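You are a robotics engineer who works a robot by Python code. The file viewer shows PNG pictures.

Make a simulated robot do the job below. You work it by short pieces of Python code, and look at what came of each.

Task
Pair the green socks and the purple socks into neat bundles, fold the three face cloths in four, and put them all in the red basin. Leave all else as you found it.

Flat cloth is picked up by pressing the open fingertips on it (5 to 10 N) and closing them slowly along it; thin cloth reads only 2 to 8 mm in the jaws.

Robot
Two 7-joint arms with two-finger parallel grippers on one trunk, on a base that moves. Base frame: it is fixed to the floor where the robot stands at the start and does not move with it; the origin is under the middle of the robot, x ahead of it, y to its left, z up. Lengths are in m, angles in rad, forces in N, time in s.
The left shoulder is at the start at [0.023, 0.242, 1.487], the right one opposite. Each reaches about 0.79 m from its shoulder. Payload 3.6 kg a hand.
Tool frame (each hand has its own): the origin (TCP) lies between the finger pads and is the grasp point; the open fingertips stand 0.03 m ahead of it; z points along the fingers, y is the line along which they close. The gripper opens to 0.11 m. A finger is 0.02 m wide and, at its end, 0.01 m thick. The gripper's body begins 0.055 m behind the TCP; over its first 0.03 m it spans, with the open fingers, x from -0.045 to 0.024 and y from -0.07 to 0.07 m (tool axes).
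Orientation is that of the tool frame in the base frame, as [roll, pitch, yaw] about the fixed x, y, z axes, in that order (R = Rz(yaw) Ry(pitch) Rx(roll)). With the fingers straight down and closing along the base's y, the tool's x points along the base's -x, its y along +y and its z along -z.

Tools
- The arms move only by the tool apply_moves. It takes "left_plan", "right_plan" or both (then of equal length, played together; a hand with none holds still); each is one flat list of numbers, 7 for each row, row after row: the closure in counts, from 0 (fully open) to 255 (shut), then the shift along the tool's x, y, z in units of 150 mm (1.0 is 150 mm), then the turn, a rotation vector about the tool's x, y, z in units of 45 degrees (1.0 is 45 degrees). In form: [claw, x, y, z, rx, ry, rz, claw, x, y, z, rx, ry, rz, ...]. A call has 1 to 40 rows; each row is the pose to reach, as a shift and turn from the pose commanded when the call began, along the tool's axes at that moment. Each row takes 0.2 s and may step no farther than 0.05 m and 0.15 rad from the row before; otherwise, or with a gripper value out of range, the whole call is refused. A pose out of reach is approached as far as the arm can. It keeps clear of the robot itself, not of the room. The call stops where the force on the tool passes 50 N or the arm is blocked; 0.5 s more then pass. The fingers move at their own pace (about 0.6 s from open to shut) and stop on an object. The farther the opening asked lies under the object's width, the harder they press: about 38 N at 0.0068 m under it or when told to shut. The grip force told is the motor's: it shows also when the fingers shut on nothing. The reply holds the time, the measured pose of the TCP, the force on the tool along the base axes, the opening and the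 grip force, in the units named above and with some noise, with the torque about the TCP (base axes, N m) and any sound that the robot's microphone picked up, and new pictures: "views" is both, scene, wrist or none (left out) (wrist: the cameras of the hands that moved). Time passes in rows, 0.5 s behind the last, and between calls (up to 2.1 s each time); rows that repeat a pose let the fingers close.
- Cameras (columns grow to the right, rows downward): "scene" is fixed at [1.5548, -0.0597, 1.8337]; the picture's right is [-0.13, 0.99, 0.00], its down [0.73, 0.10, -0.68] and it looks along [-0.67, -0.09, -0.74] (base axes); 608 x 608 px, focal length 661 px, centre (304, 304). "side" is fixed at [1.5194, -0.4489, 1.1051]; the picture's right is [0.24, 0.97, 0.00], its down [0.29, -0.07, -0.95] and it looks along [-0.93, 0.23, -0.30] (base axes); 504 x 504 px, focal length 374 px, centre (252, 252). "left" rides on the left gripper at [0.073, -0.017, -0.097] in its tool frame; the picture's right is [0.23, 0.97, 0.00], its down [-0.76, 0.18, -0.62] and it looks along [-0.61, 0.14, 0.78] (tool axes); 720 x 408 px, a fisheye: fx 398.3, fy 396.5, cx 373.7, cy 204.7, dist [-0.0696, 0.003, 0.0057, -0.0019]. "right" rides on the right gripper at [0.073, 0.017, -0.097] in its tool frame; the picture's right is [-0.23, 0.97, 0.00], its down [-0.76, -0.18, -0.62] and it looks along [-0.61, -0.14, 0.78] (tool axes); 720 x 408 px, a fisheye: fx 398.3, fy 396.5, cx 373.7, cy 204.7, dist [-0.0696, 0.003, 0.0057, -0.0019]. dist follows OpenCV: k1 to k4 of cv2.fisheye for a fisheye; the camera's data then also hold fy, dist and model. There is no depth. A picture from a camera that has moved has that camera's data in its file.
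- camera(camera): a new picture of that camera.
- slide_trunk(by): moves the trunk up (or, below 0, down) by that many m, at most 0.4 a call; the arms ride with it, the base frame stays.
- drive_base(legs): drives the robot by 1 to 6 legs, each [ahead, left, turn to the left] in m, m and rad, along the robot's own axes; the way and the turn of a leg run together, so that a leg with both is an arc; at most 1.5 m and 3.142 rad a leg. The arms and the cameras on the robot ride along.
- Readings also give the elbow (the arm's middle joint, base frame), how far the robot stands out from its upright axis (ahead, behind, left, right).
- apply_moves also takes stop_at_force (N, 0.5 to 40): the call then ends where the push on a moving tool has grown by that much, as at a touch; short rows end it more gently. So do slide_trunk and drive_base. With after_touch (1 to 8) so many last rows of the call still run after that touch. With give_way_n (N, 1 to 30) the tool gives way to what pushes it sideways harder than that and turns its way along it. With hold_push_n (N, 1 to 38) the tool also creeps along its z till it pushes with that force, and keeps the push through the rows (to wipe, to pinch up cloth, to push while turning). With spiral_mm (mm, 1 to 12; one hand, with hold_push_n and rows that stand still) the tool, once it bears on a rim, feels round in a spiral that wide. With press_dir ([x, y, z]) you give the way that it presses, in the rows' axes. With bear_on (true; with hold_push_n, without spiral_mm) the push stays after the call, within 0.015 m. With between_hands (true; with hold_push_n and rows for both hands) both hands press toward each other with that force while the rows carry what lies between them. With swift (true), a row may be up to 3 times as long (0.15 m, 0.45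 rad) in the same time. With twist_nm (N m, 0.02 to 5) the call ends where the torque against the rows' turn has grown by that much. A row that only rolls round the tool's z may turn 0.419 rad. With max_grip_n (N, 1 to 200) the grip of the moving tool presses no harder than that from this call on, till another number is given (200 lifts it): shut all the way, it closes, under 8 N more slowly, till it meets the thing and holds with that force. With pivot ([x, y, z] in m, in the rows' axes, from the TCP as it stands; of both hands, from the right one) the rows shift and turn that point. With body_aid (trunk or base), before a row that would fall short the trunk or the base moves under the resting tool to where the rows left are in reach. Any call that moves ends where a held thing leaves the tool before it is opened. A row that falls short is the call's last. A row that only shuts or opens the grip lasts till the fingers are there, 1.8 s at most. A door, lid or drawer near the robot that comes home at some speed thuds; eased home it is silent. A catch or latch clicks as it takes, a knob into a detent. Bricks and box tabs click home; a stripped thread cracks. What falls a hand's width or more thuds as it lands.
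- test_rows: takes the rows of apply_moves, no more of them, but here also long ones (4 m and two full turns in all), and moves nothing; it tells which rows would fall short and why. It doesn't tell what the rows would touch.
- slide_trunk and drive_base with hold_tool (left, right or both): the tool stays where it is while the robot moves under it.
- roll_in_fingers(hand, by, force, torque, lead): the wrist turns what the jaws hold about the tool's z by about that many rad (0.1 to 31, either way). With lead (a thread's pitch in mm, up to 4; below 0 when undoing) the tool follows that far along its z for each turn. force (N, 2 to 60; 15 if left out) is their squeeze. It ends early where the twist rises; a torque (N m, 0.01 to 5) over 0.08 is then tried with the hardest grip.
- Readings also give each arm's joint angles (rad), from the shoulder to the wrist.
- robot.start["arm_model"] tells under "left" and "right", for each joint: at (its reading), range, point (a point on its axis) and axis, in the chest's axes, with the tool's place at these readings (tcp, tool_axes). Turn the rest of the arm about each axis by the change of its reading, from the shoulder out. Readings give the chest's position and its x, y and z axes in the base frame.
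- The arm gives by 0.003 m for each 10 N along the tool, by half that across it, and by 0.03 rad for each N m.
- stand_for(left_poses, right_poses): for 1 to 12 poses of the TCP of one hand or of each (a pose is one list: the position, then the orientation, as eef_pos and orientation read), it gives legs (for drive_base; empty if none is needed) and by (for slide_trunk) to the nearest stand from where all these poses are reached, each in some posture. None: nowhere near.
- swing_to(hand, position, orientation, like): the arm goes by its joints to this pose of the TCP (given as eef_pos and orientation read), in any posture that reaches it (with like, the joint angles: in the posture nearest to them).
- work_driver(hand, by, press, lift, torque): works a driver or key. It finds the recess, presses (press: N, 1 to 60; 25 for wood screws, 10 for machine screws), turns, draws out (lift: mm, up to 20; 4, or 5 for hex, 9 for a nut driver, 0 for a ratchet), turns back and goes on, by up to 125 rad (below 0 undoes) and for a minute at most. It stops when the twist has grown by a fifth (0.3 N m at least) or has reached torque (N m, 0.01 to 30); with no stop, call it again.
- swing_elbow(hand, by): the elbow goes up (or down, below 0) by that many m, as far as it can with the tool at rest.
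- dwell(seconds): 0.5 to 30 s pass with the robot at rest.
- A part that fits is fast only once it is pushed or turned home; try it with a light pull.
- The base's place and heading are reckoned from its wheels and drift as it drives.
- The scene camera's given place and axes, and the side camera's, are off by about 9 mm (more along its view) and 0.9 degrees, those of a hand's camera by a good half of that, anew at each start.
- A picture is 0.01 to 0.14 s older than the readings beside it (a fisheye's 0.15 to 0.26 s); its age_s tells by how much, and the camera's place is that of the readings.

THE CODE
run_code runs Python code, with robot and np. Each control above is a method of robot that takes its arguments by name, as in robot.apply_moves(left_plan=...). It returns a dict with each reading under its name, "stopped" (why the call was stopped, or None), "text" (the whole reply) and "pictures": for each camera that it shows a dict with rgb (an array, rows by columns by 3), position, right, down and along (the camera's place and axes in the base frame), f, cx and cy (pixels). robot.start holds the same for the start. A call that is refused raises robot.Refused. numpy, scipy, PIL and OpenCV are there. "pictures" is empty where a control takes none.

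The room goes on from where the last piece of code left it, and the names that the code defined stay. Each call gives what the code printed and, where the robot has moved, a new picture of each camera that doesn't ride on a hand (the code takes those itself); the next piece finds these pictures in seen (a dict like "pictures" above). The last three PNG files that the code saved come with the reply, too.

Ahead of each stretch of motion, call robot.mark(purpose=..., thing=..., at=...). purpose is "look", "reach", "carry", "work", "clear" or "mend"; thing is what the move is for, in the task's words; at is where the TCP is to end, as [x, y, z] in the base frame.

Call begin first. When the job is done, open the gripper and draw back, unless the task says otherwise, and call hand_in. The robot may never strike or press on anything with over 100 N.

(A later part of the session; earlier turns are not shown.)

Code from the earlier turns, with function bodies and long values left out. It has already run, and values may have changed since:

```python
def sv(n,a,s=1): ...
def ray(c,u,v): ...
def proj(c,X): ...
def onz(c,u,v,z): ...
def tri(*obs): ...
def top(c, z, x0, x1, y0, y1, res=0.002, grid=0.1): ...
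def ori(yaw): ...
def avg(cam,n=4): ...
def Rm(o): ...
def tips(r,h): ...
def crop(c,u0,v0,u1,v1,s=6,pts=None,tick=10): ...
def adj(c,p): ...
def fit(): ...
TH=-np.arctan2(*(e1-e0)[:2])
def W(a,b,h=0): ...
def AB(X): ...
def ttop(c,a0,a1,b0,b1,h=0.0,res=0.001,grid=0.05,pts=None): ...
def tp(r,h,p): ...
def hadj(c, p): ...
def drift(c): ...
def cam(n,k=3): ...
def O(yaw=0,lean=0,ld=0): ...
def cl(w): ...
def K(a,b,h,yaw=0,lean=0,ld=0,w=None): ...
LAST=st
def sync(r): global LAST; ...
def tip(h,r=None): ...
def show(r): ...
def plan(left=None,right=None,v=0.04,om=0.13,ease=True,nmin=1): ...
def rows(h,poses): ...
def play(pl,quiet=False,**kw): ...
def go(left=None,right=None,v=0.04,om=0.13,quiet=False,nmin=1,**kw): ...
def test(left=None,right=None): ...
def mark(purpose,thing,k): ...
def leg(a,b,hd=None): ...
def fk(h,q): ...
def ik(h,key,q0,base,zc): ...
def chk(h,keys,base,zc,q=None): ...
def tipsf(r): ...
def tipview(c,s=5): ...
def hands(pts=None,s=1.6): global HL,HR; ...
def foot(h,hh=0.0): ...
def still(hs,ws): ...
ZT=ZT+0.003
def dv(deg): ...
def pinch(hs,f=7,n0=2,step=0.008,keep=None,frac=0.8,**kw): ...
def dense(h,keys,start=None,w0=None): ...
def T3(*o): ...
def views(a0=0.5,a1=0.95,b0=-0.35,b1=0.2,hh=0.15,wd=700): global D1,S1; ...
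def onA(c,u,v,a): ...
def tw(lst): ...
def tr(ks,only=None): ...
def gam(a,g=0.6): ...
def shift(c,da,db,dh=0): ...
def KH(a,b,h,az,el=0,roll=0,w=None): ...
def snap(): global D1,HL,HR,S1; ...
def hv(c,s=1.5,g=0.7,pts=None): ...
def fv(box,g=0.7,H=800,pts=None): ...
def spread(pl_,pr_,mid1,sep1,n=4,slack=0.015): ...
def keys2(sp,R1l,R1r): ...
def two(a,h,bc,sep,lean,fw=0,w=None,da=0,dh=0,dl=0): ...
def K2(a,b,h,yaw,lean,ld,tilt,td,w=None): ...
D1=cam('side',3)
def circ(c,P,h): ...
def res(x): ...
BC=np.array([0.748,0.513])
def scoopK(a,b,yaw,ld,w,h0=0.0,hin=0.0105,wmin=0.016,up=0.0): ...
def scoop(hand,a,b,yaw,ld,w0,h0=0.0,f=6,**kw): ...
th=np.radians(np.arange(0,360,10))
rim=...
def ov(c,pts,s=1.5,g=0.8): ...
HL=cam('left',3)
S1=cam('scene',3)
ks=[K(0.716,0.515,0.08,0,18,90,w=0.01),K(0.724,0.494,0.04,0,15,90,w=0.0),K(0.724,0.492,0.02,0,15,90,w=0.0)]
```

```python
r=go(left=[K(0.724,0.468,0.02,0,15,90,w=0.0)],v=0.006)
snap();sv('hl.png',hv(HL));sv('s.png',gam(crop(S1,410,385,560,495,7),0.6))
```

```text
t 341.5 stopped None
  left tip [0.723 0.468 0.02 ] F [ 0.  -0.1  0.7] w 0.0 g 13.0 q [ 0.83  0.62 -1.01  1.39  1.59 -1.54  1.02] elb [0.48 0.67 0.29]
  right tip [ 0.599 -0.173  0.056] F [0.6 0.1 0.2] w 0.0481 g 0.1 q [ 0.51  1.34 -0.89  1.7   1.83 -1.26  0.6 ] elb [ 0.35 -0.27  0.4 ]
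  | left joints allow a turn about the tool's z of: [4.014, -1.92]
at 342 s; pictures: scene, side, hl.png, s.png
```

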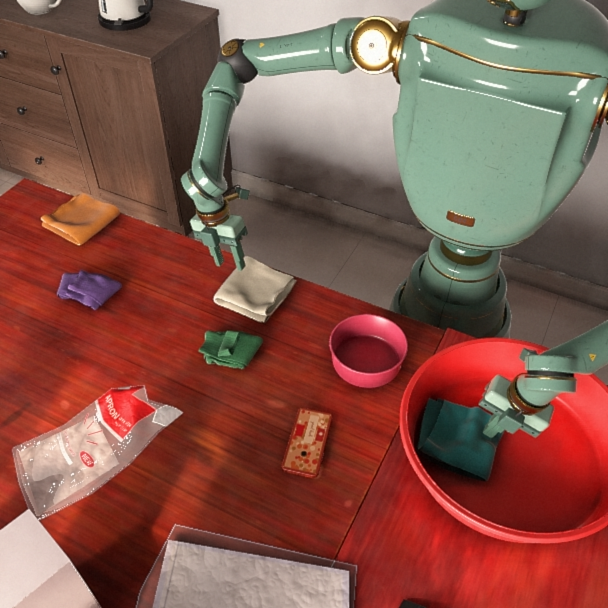

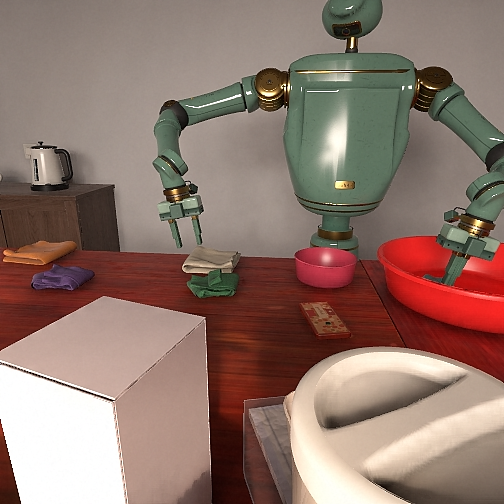

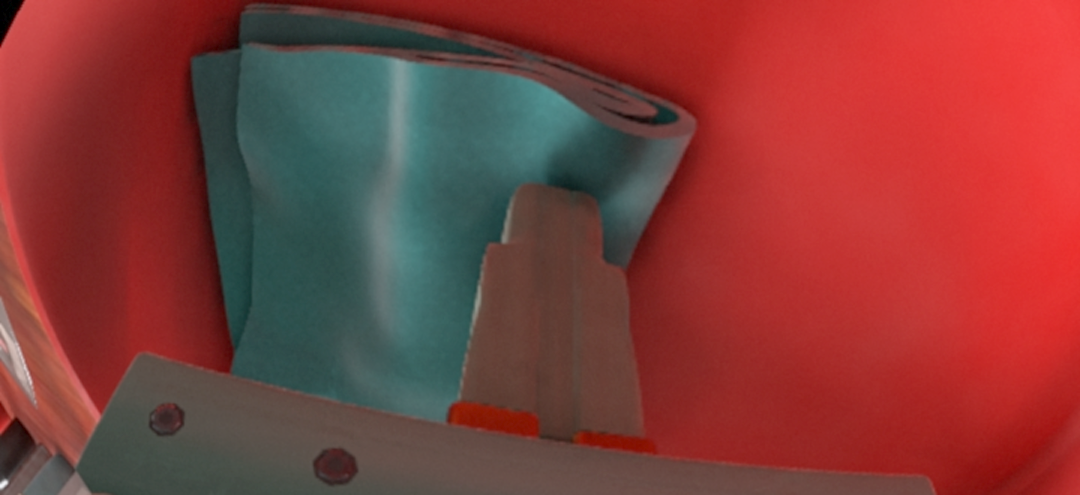

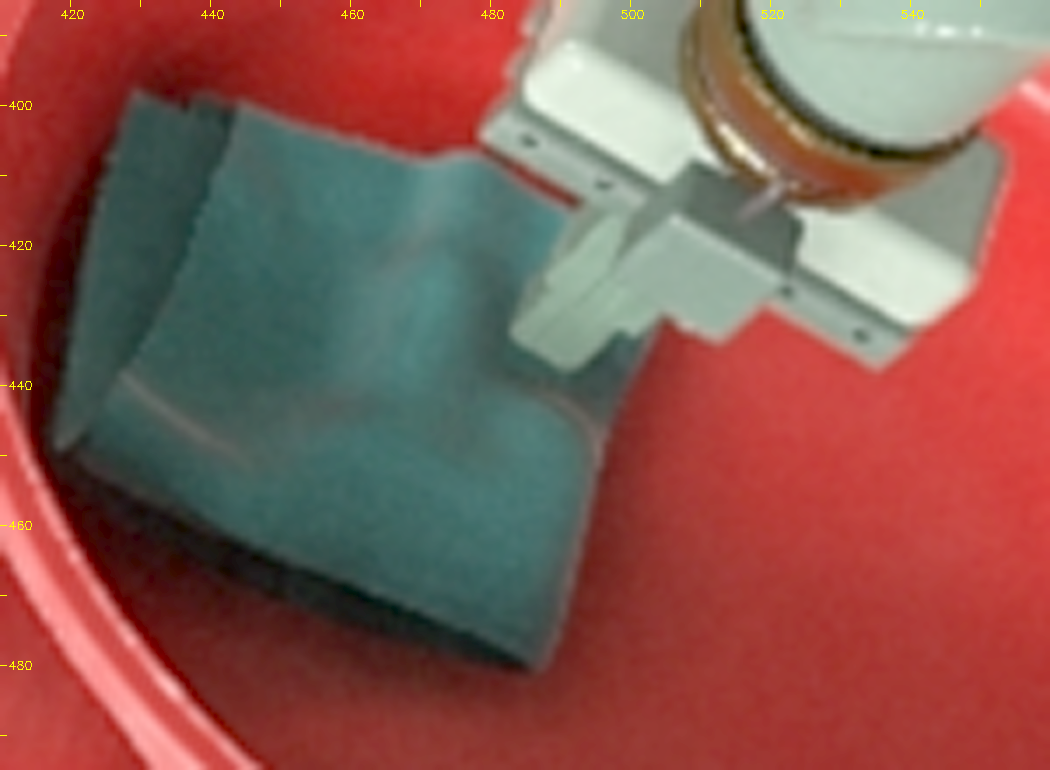

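```python
HL=cam('left',3);S1=cam('scene',3)
fl=[(BC[0]-0.003+0.169*np.cos(t),BC[1]+0.005+0.169*np.sin(t)) for t in th]
sv('t2.png',gam(np.hstack([ttop(S1,0.62,0.88,0.3,0.56,0.012,0.0004),ttop(HL,0.62,0.88,0.3,0.56,0.012,0.0004,pts=fl)]),0.7))
sv('hl.png',gam(crop(HL,110,0,480,130,4),0.65))
```

```text
at 342 s; pictures: t2.png, hl.png
```

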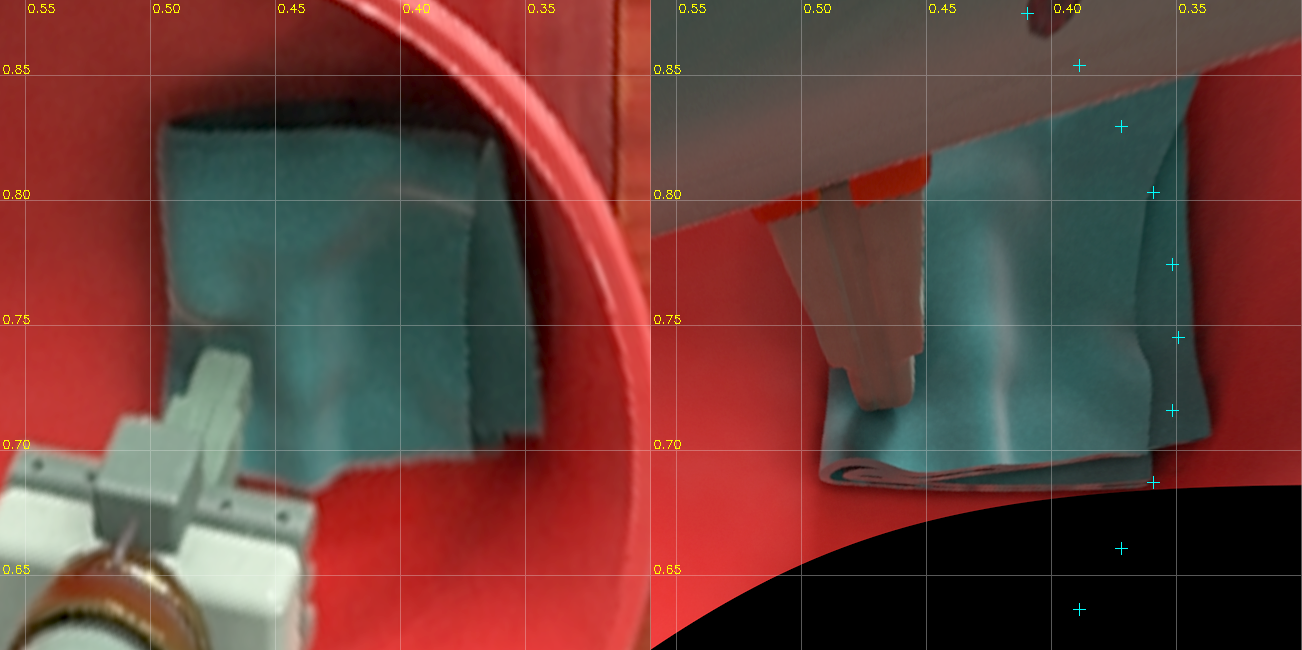

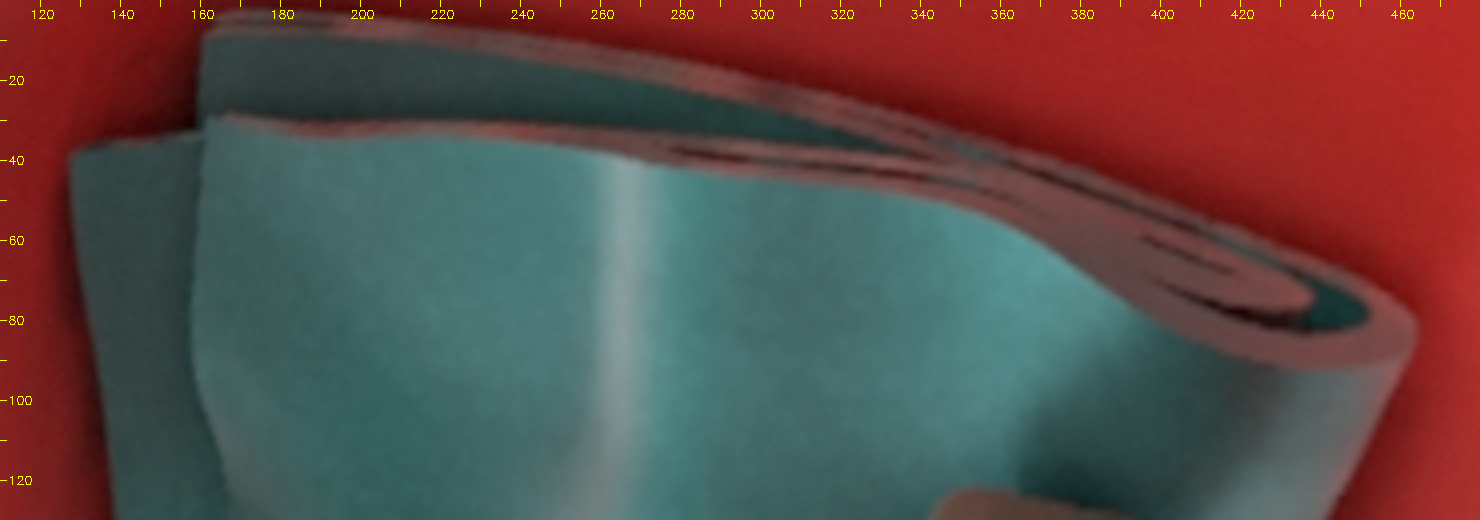

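```python
mark('clear','teal face cloth',W(0.68,0.62,0.17))
r=go(left=[K(0.724,0.476,0.02,0,15,90)],v=0.006,quiet=True)
r=go(left=[K(0.722,0.481,0.05,0,14,90,w=0.005),K(0.71,0.53,0.125,0,10,120,w=0.03),K(0.68,0.62,0.175,0,14,180,w=0.048)],v=0.04,quiet=True)
k=scoopK(0.604,-0.141,0,-90,0.048,h0=0.003,up=0.002)
mark('reach','beige face cloth',k)
r=go(right=[k],v=0.022)
r=scoop('right',0.604,-0.141,0,-90,0.048,h0=0.003,max_grip_n=25)
snap();sv('hr.png',hv(HR));sv('hl.png',ov(HL,[]));sv('f.png',fv((0.5,0.72,-0.26,0.02,0,0.12)))
```

```text
t 345.1 stopped None
  left tip [0.68  0.62  0.176] F [ 0.  -0.6 -0.2] w 0.0481 g 0.0 q [ 0.88  1.21 -0.93  2.03  1.62 -1.66  1.24] elb [0.39 0.79 0.4 ]
  right tip [ 0.603 -0.165  0.012] F [-0.2 -0.1  2.5] w 0.0477 g 0.0 q [ 0.49  1.23 -0.92  1.6   1.73 -1.23  0.58] elb [ 0.36 -0.26  0.37]
  | right joints allow a turn about the tool's z of: [2.443, -3.491]
t 347.7 stopped None
  left tip [0.68  0.62  0.175] F [ 0.  -0.6 -0.3] w 0.0481 g 0.0 q [ 0.88  1.21 -0.93  2.03  1.62 -1.66  1.24] elb [0.39 0.79 0.4 ]
  right tip [ 0.604 -0.148  0.011] F [-0.1 -1.4  5.4] w 0.0152 g 21.8 q [ 0.45  1.2  -0.85  1.46  2.03 -1.21  0.29] elb [ 0.36 -0.26  0.36]
  | right joints allow a turn about the tool's z of: [2.793, -3.316]
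at 348 s; pictures: scene, side, hr.png, hl.png, f.png
```

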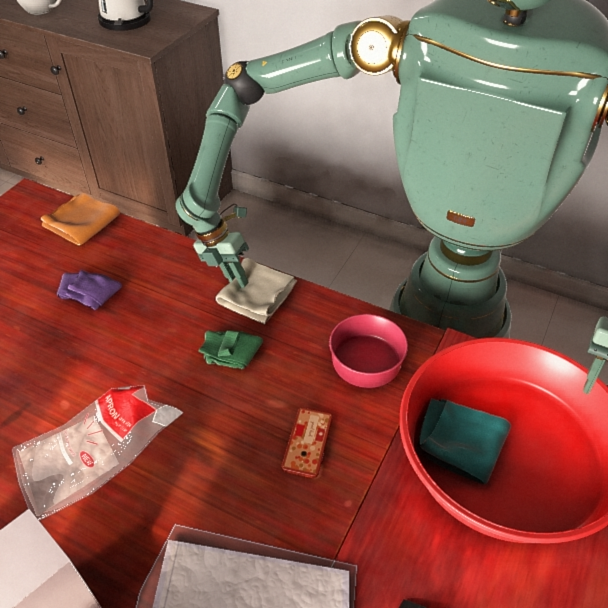

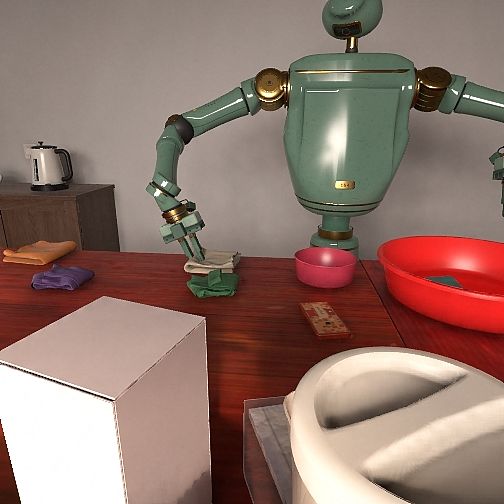

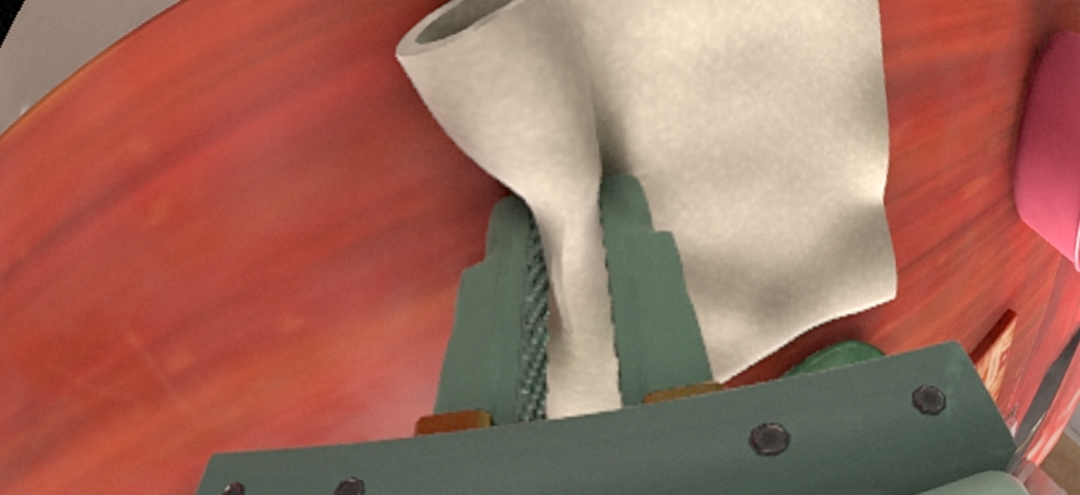

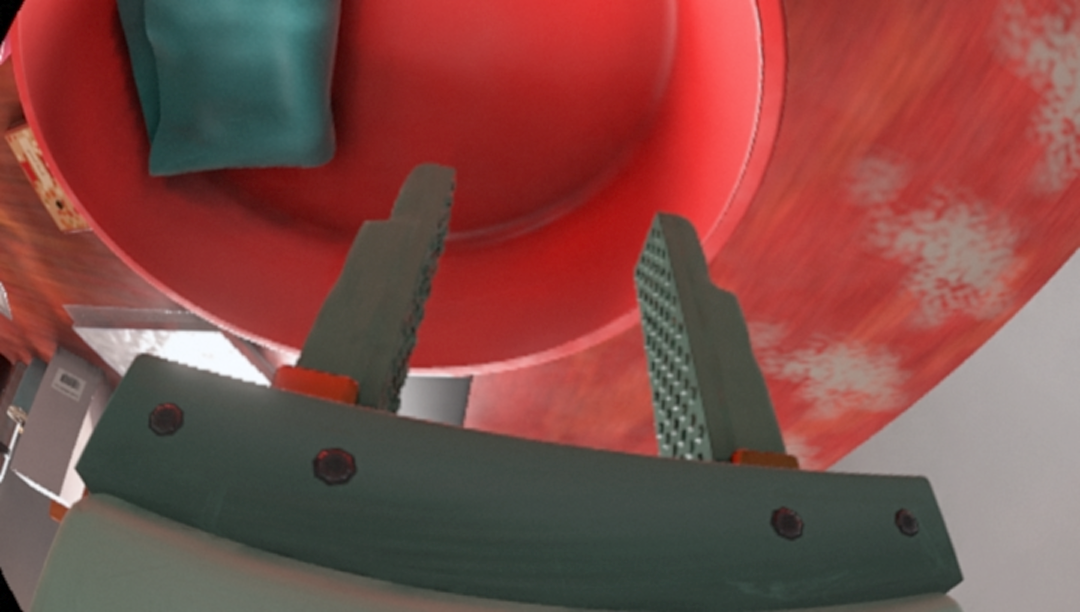

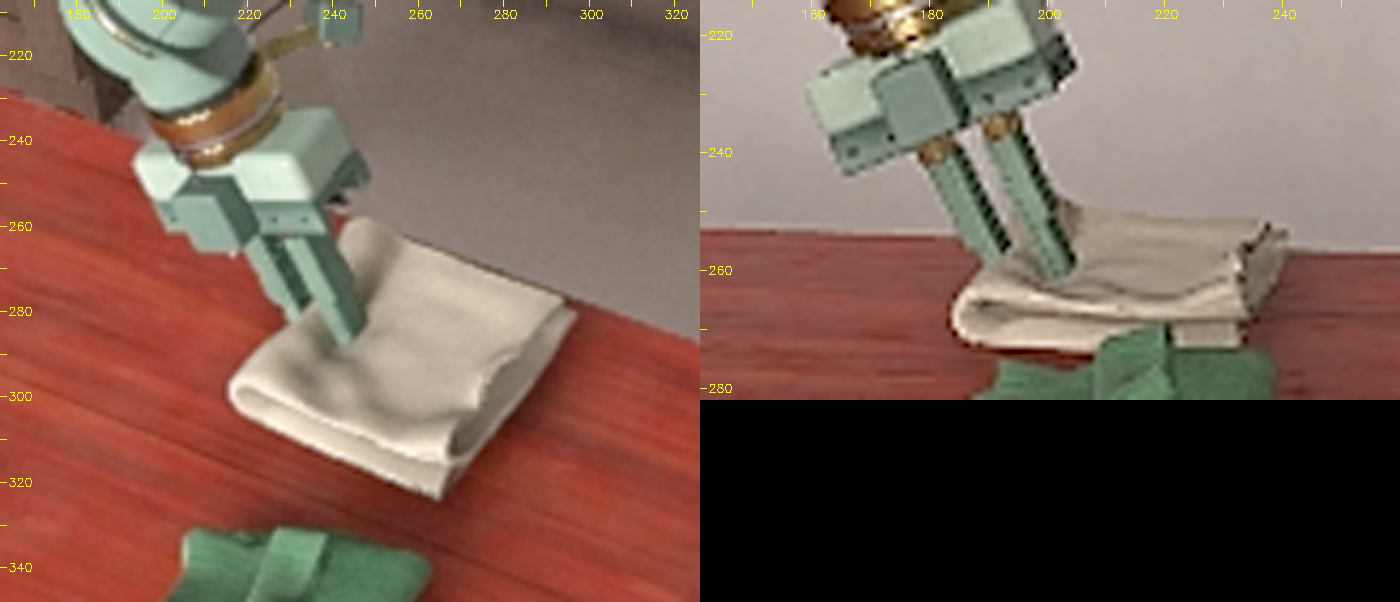

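```python
ks=[K(0.604,-0.146,0.055,0,28,-90),K(0.606,-0.15,0.12,0,34,-90),K(0.62,-0.125,0.19,0,38,-90),K(0.66,-0.04,0.24,0,40,-90)]
test(right=ks)
mark('carry','beige face cloth',W(0.755,0.54,0.025))
r=go(right=ks,v=0.03)
snap();sv('hr.png',hv(HR));sv('f.png',fv((0.55,0.78,-0.15,0.1,0.05,0.3)))
```

```text
every row is in reach
t 350.3 stopped None
  left tip [0.681 0.619 0.175] F [ 0.  -0.5 -0.1] w 0.0481 g 0.1 q [ 0.88  1.21 -0.93  2.03  1.62 -1.66  1.24] elb [0.39 0.79 0.4 ]
  right tip [ 0.66  -0.039  0.239] F [1.5 0.2 0.2] w 0.0137 g 20.3 q [ 0.78  1.25 -0.7   1.77  2.46 -1.61  0.81] elb [ 0.38 -0.27  0.4 ]
  | right joints allow a turn about the tool's z of: [2.269, -4.712]
at 352 s; pictures: scene, side, hr.png, f.png
```

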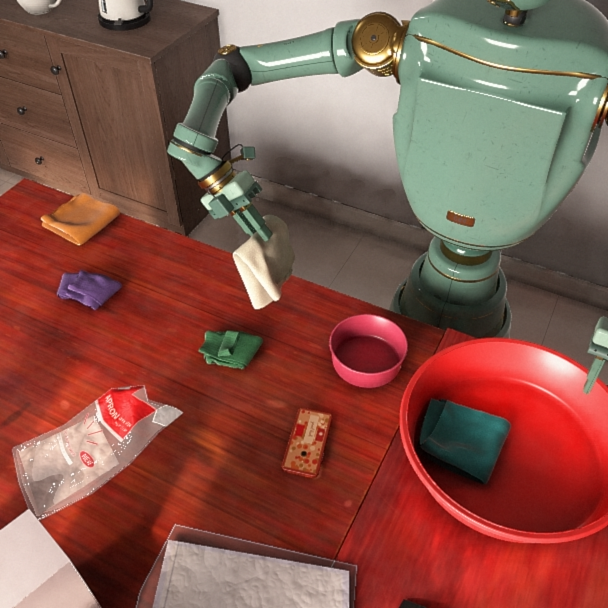

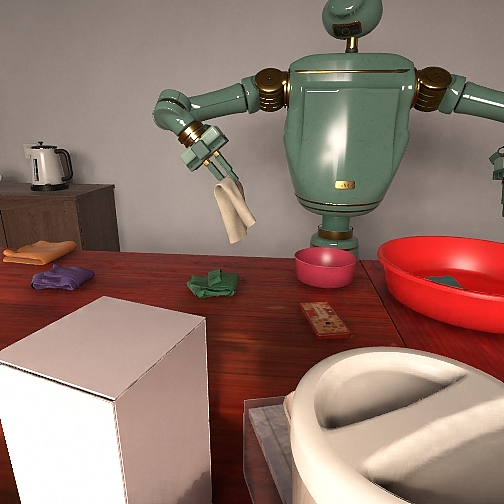

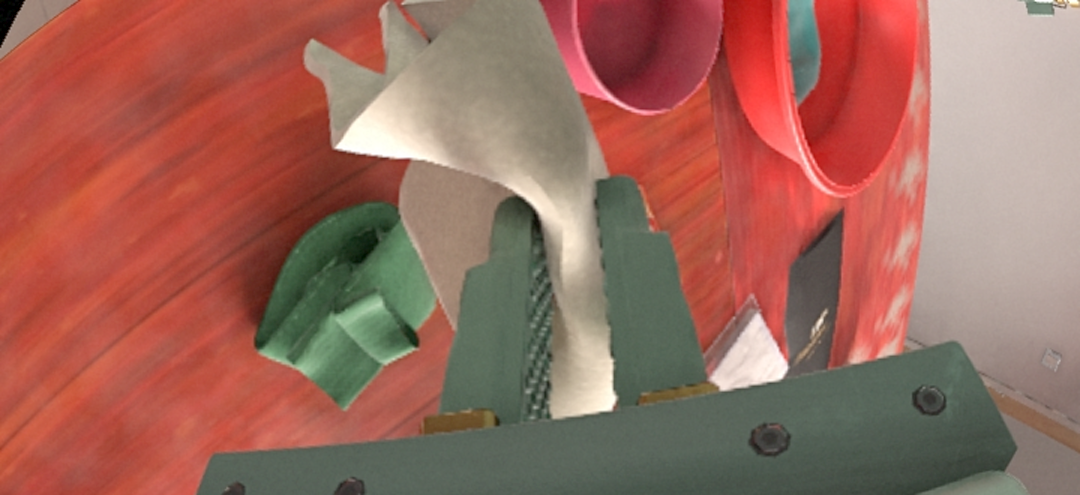

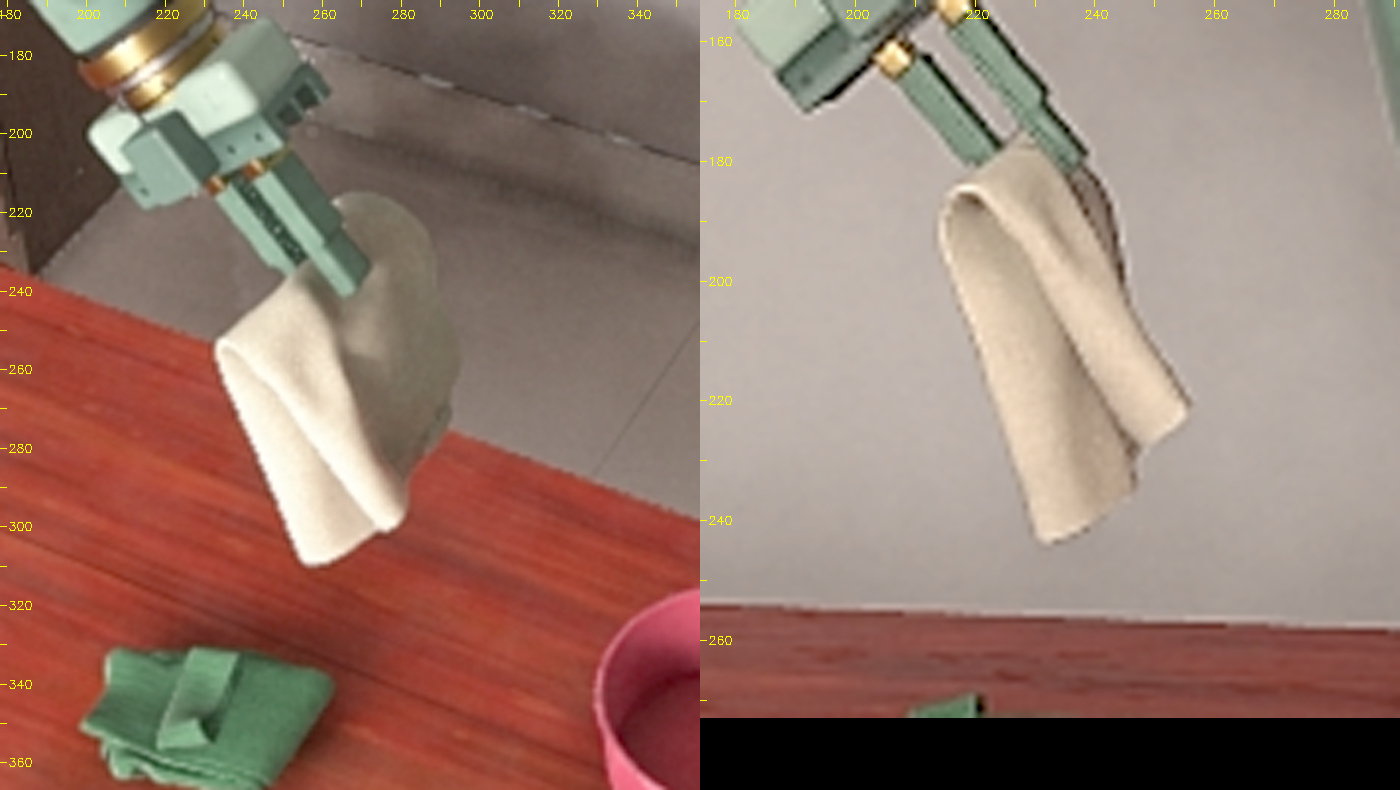

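```python
print(tip('right'), tip('left'))
print('corner',[AB(onz(HR,310/1.5,42/1.5,ZT+h)).round(3) for h in(0.11,0.125)], T3((S1,258,309),(D1,232,243)))
r=robot.drive_base(legs=[leg(0.225,0.54)]);sync(r);show(r)
ks=[K(0.73,0.48,0.245,0,43,-90),K(0.757,0.70,0.245,0,44,-90),K(0.757,0.762,0.232,0,44,-90)]
kl=[K(0.67,0.91,0.175,0,14,180),K(0.65,0.95,0.175,0,14,180),K(0.64,0.965,0.175,0,14,180)]
test(right=ks,left=kl)
```

```text
[ 0.6596 -0.0393  0.2386] [0.6807 0.6194 0.1754]
corner [array([ 0.604, -0.052,  0.11 ]), array([ 0.603, -0.055,  0.125])] (array([ 0.719, -0.033,  0.1  ]), array([0.003, 0.003]))
t 354.7 stopped None
  left tip [0.674 0.891 0.175] F [-0.2 -0.3  0.2] w 0.0481 g 0.0 q [ 0.88  1.21 -0.93  2.03  1.62 -1.66  1.24] elb [0.39 1.06 0.4 ]
  right tip [0.656 0.232 0.239] F [1.6 0.6 0.1] w 0.0137 g 19.9 q [ 0.78  1.25 -0.7   1.77  2.46 -1.61  0.81] elb [0.38 0.   0.4 ]
every row is in reach
at 356 s; pictures: scene, side
```

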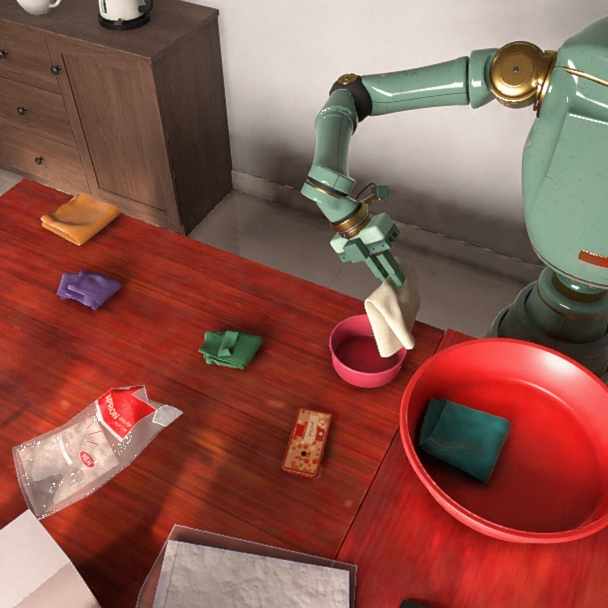

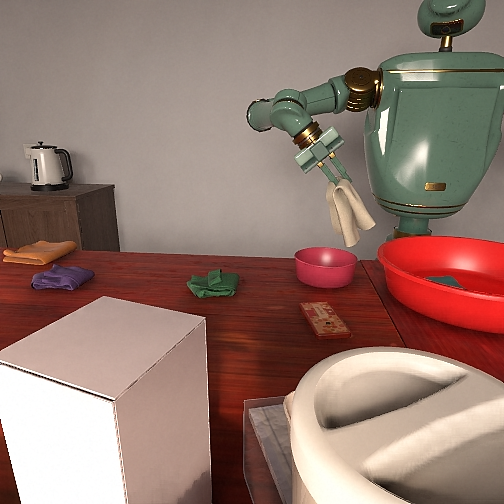

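```python
ks=[K(0.73,0.48,0.248,0,43,-90),K(0.755,0.69,0.248,0,44,-90),K(0.755,0.747,0.236,0,43,-90)]
kl=[K(0.668,0.91,0.175,0,14,180),K(0.655,0.94,0.175,0,14,180),K(0.65,0.95,0.175,0,14,180)]
r=go(right=ks,left=kl,v=0.04)
snap();sv('hr.png',ov(HR,rim))
```

```text
t 360.3 stopped None
  left tip [0.65  0.95  0.175] F [ 0.1 -0.3  0.2] w 0.0481 g 0.0 q [ 0.79  1.4  -0.9   2.02  1.64 -1.46  1.03] elb [0.34 1.08 0.43]
  right tip [0.755 0.747 0.236] F [ 1.7  0.1 -0.1] w 0.0129 g 21.1 q [ 1.26 -0.18 -1.07  0.94  1.71 -1.32  1.25] elb [0.57 0.37 0.37]
  | left joints allow a turn about the tool's z of: [4.014, -1.92]
  | right joints allow a turn about the tool's z of: [1.745, -4.189]
at 361 s; pictures: scene, side, hr.png
```

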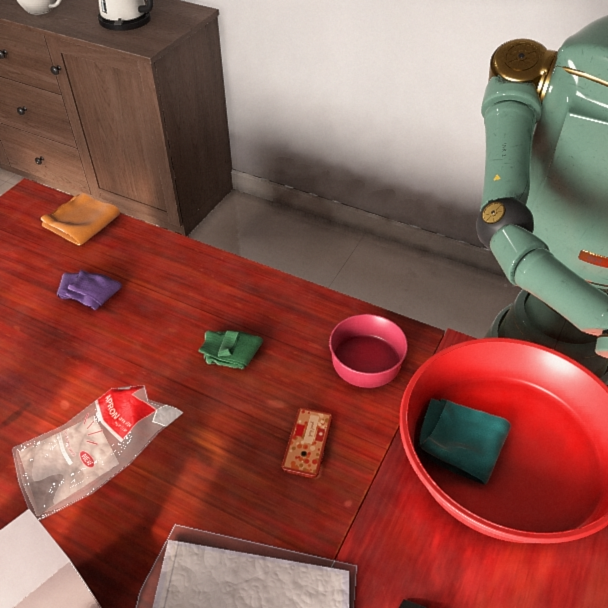

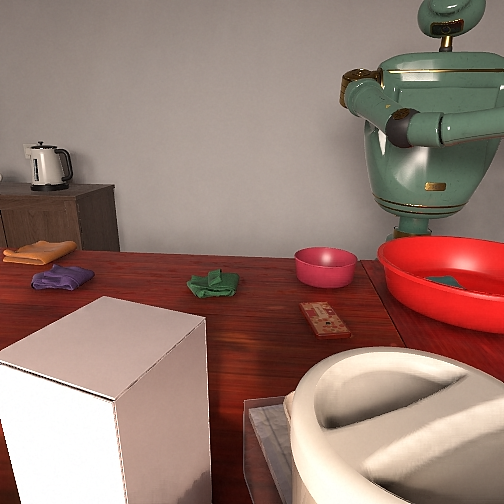

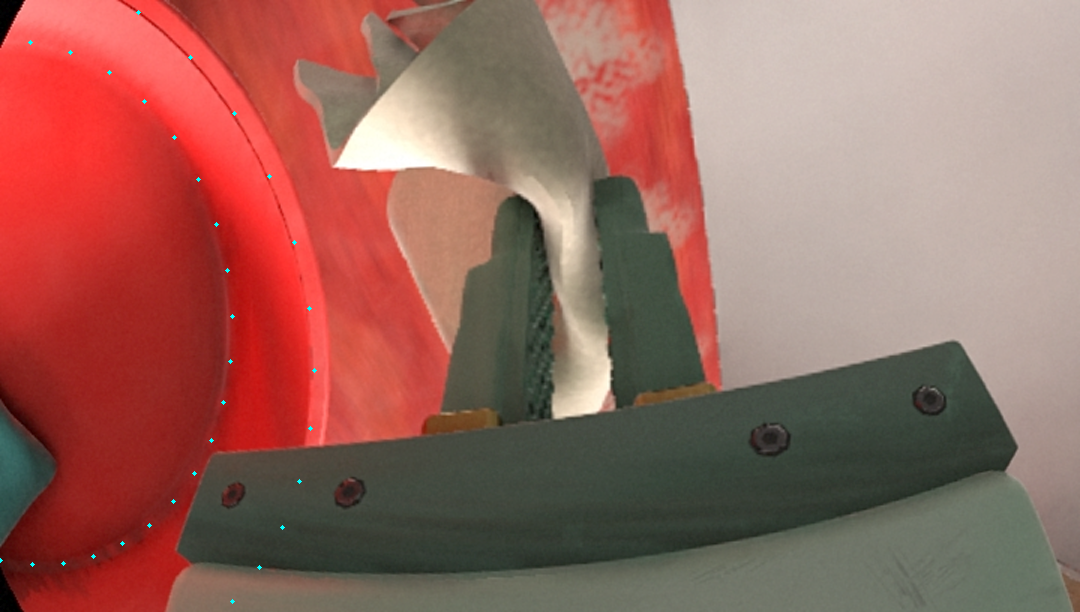

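```python
ks=[K(0.755,0.742,0.205,0,43,-90),K(0.755,0.714,0.178,0,43,-90),K(0.755,0.671,0.153,0,43,-90),K(0.755,0.626,0.125,0,44,-90),K(0.755,0.588,0.088,0,44,-90),K(0.755,0.562,0.055,0,44,-90)]
r=go(right=ks,v=0.022)
snap();sv('hr.png',hv(HR));sv('f.png',fv((0.6,0.92,0.4,0.72,0,0.14)))
```

```text
t 364.8 stopped None
  left tip [0.65  0.95  0.175] F [ 0.  -0.3  0.2] w 0.0481 g 0.0 q [ 0.79  1.4  -0.9   2.02  1.64 -1.46  1.03] elb [0.34 1.08 0.43]
  right tip [0.755 0.561 0.055] F [1.8 0.3 0.4] w 0.0129 g 20.6 q [ 0.88  0.21 -0.97  1.04  1.75 -1.23  0.76] elb [0.52 0.25 0.27]
  | right joints allow a turn about the tool's z of: [2.269, -3.665]
at 365 s; pictures: scene, side, hr.png, f.png
```

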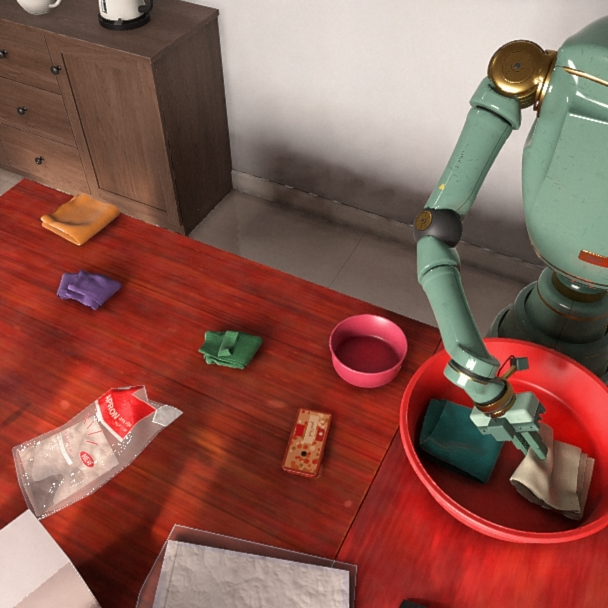

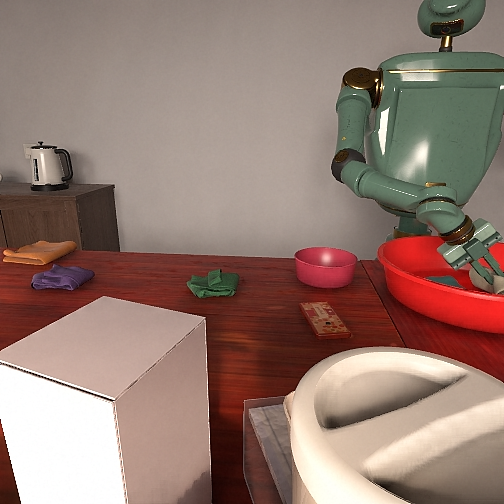

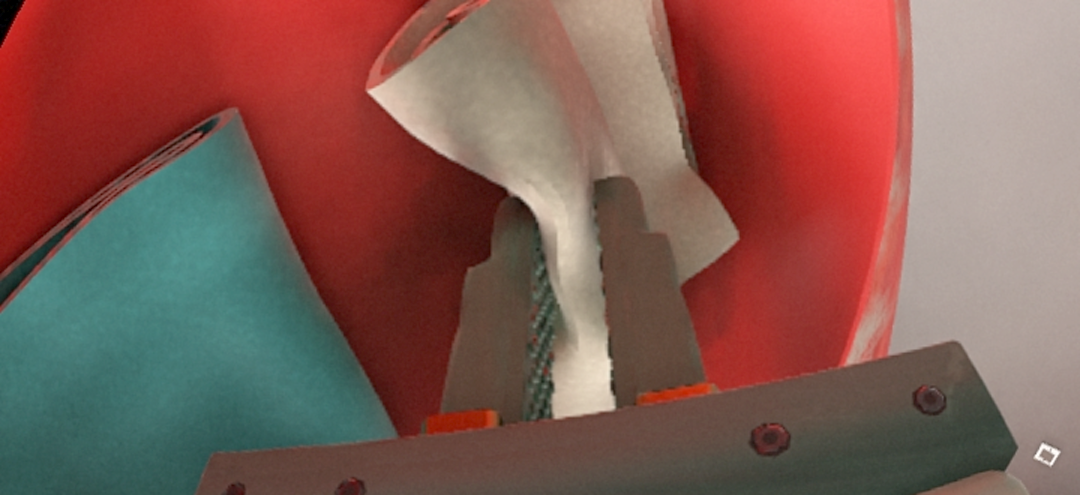

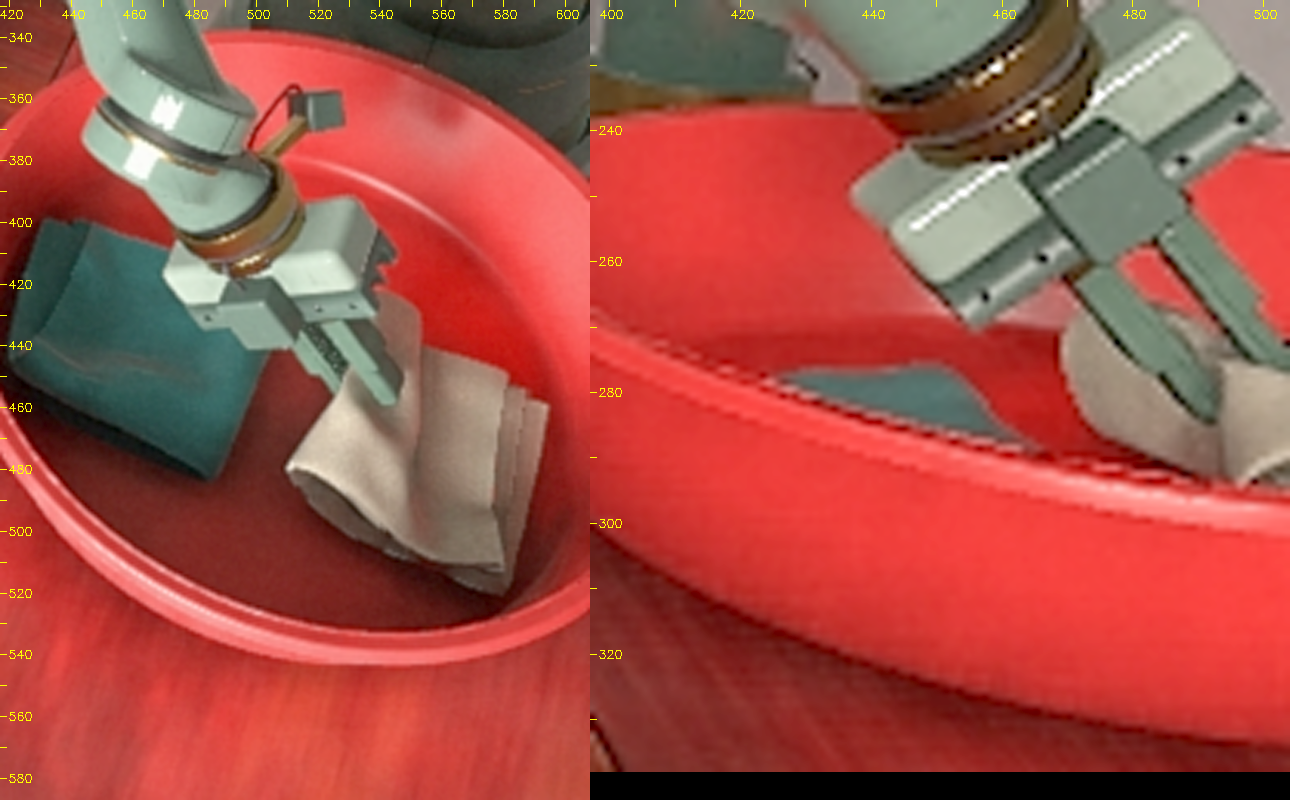

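```python
r=go(right=[K(0.755,0.546,0.04,0,45,-90),K(0.755,0.536,0.027,0,45,-90)],v=0.015,quiet=True)
mark('clear','beige face cloth',W(0.70,0.42,0.18))
r=go(right=[K(0.755,0.534,0.030,0,45,-90,w=0.038)],v=0.02,nmin=3,quiet=True)
r=go(right=[K(0.755,0.516,0.042,0,45,-90,w=0.038),K(0.753,0.495,0.062,0,43,-90,w=0.04),K(0.745,0.475,0.11,0,32,-90,w=0.05),K(0.73,0.46,0.17,0,12,-100,w=0.07)],v=0.025)
snap();sv('hr.png',hv(HR))
sv('t2.png',gam(np.hstack([ttop(S1,0.62,0.9,0.32,0.7,0.012,0.00055),ttop(HR,0.62,0.9,0.32,0.7,0.012,0.00055)]),0.7))
```

```text
t 369.1 stopped None
  left tip [0.65  0.95  0.175] F [-0.3 -0.2 -0.3] w 0.0481 g 0.1 q [ 0.79  1.4  -0.9   2.02  1.64 -1.46  1.03] elb [0.34 1.08 0.43]
  right tip [0.73 0.46 0.17] F [ 0.6 -0.1  0.1] w 0.0699 g 0.1 q [ 1.23  0.47 -1.23  1.61  1.8  -1.8   1.61] elb [0.55 0.18 0.36]
  | right joints allow a turn about the tool's z of: [1.396, -4.712]
at 369 s; pictures: scene, side, hr.png, t2.png
```

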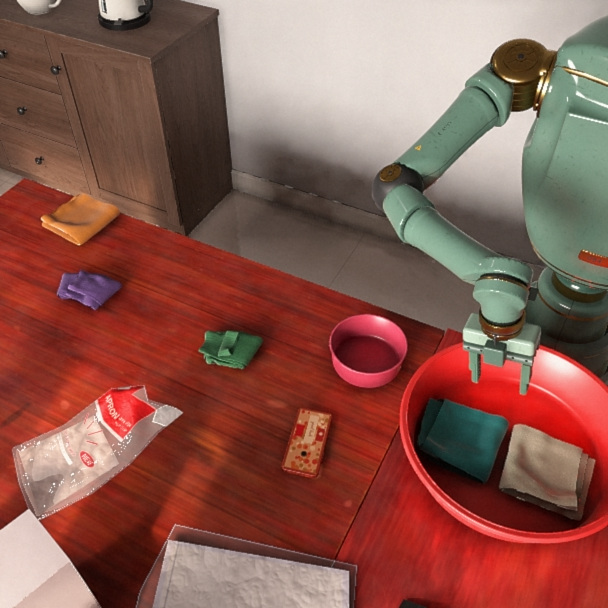

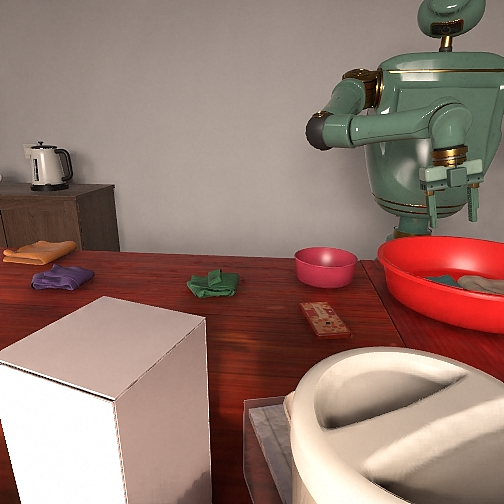

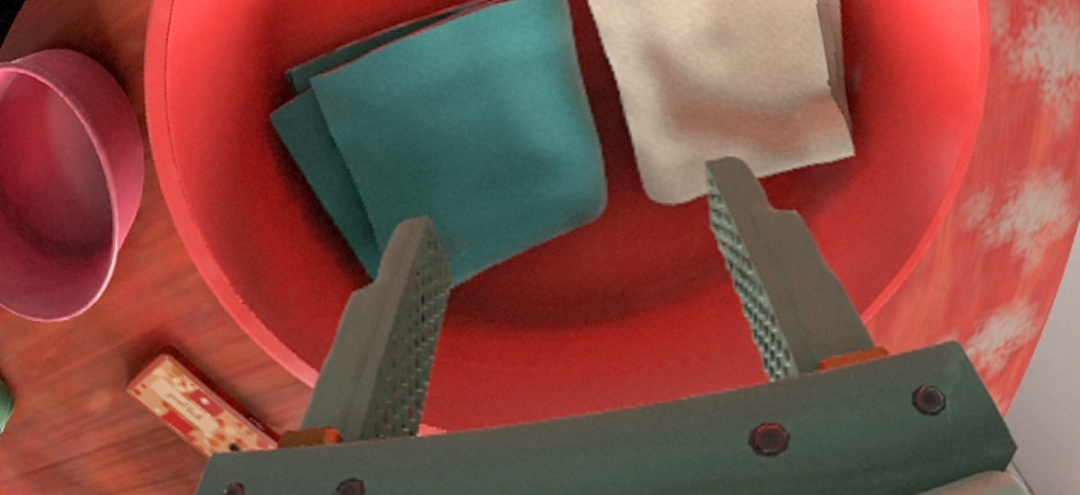

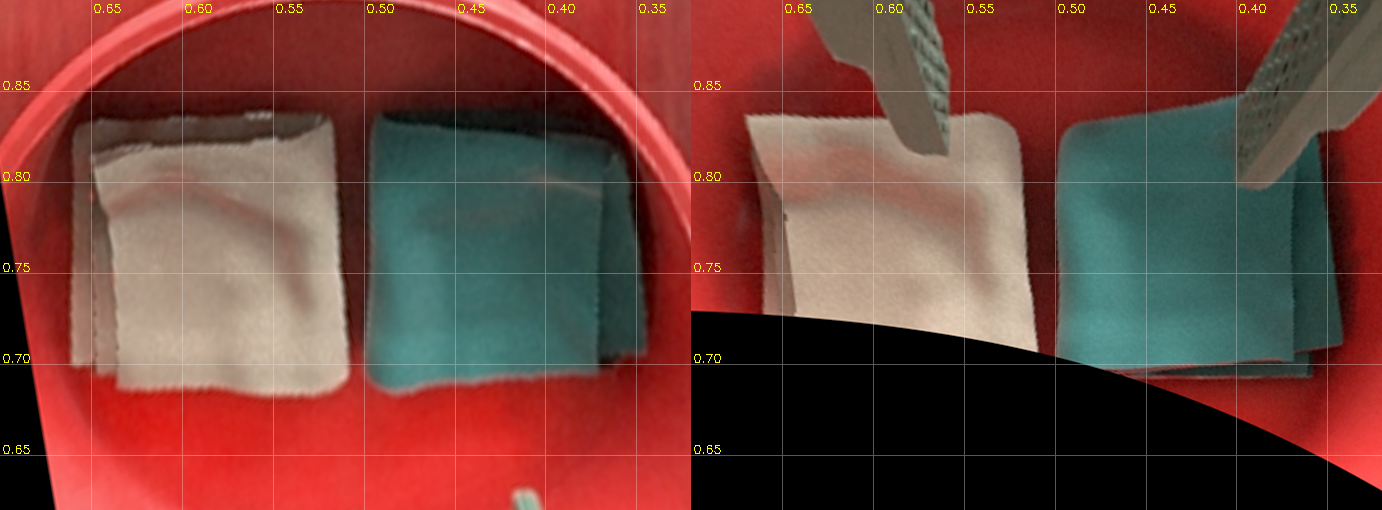

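```python
mark('reach','purple socks',W(0.755,-0.445,0.02))
r=robot.drive_base(legs=[leg(0.225,-0.30)]);sync(r);show(r);print(AB(np.r_[r['robot x, y, heading'][:2],ZT]),r['robot x, y, heading'][2]-TH)
snap();sv('hr.png',hv(HR))
sv('t.png',gam(np.hstack([ttop(S1,0.66,0.88,-0.58,-0.33,0.012,0.0004),ttop(HR,0.66,0.88,-0.58,-0.33,0.012,0.0004)]),0.75))
tps=[tp(LAST,h,[0,y*(LAST[h+'_width']/2+0.005),0.03]) for h in('left','right') for y in(-1,1)]
sv('f.png',fv((0.62,0.85,-0.56,0.18,0.0,0.22),pts=tps))
```

```text
t 373.6 stopped None
  left tip [0.658 0.136 0.176] F [-0.3 -0.1  0.3] w 0.0481 g 0.0 q [ 0.79  1.4  -0.9   2.02  1.64 -1.46  1.03] elb [0.35 0.27 0.43]
  right tip [ 0.733 -0.355  0.17 ] F [0.6 0.  0.1] w 0.0699 g 0.1 q [ 1.23  0.47 -1.23  1.6   1.8  -1.8   1.6 ] elb [ 0.56 -0.63  0.36]
[ 0.2301 -0.2718  0.    ] -0.001742838607115993
at 374 s; pictures: scene, side, hr.png, t.png, f.png
```

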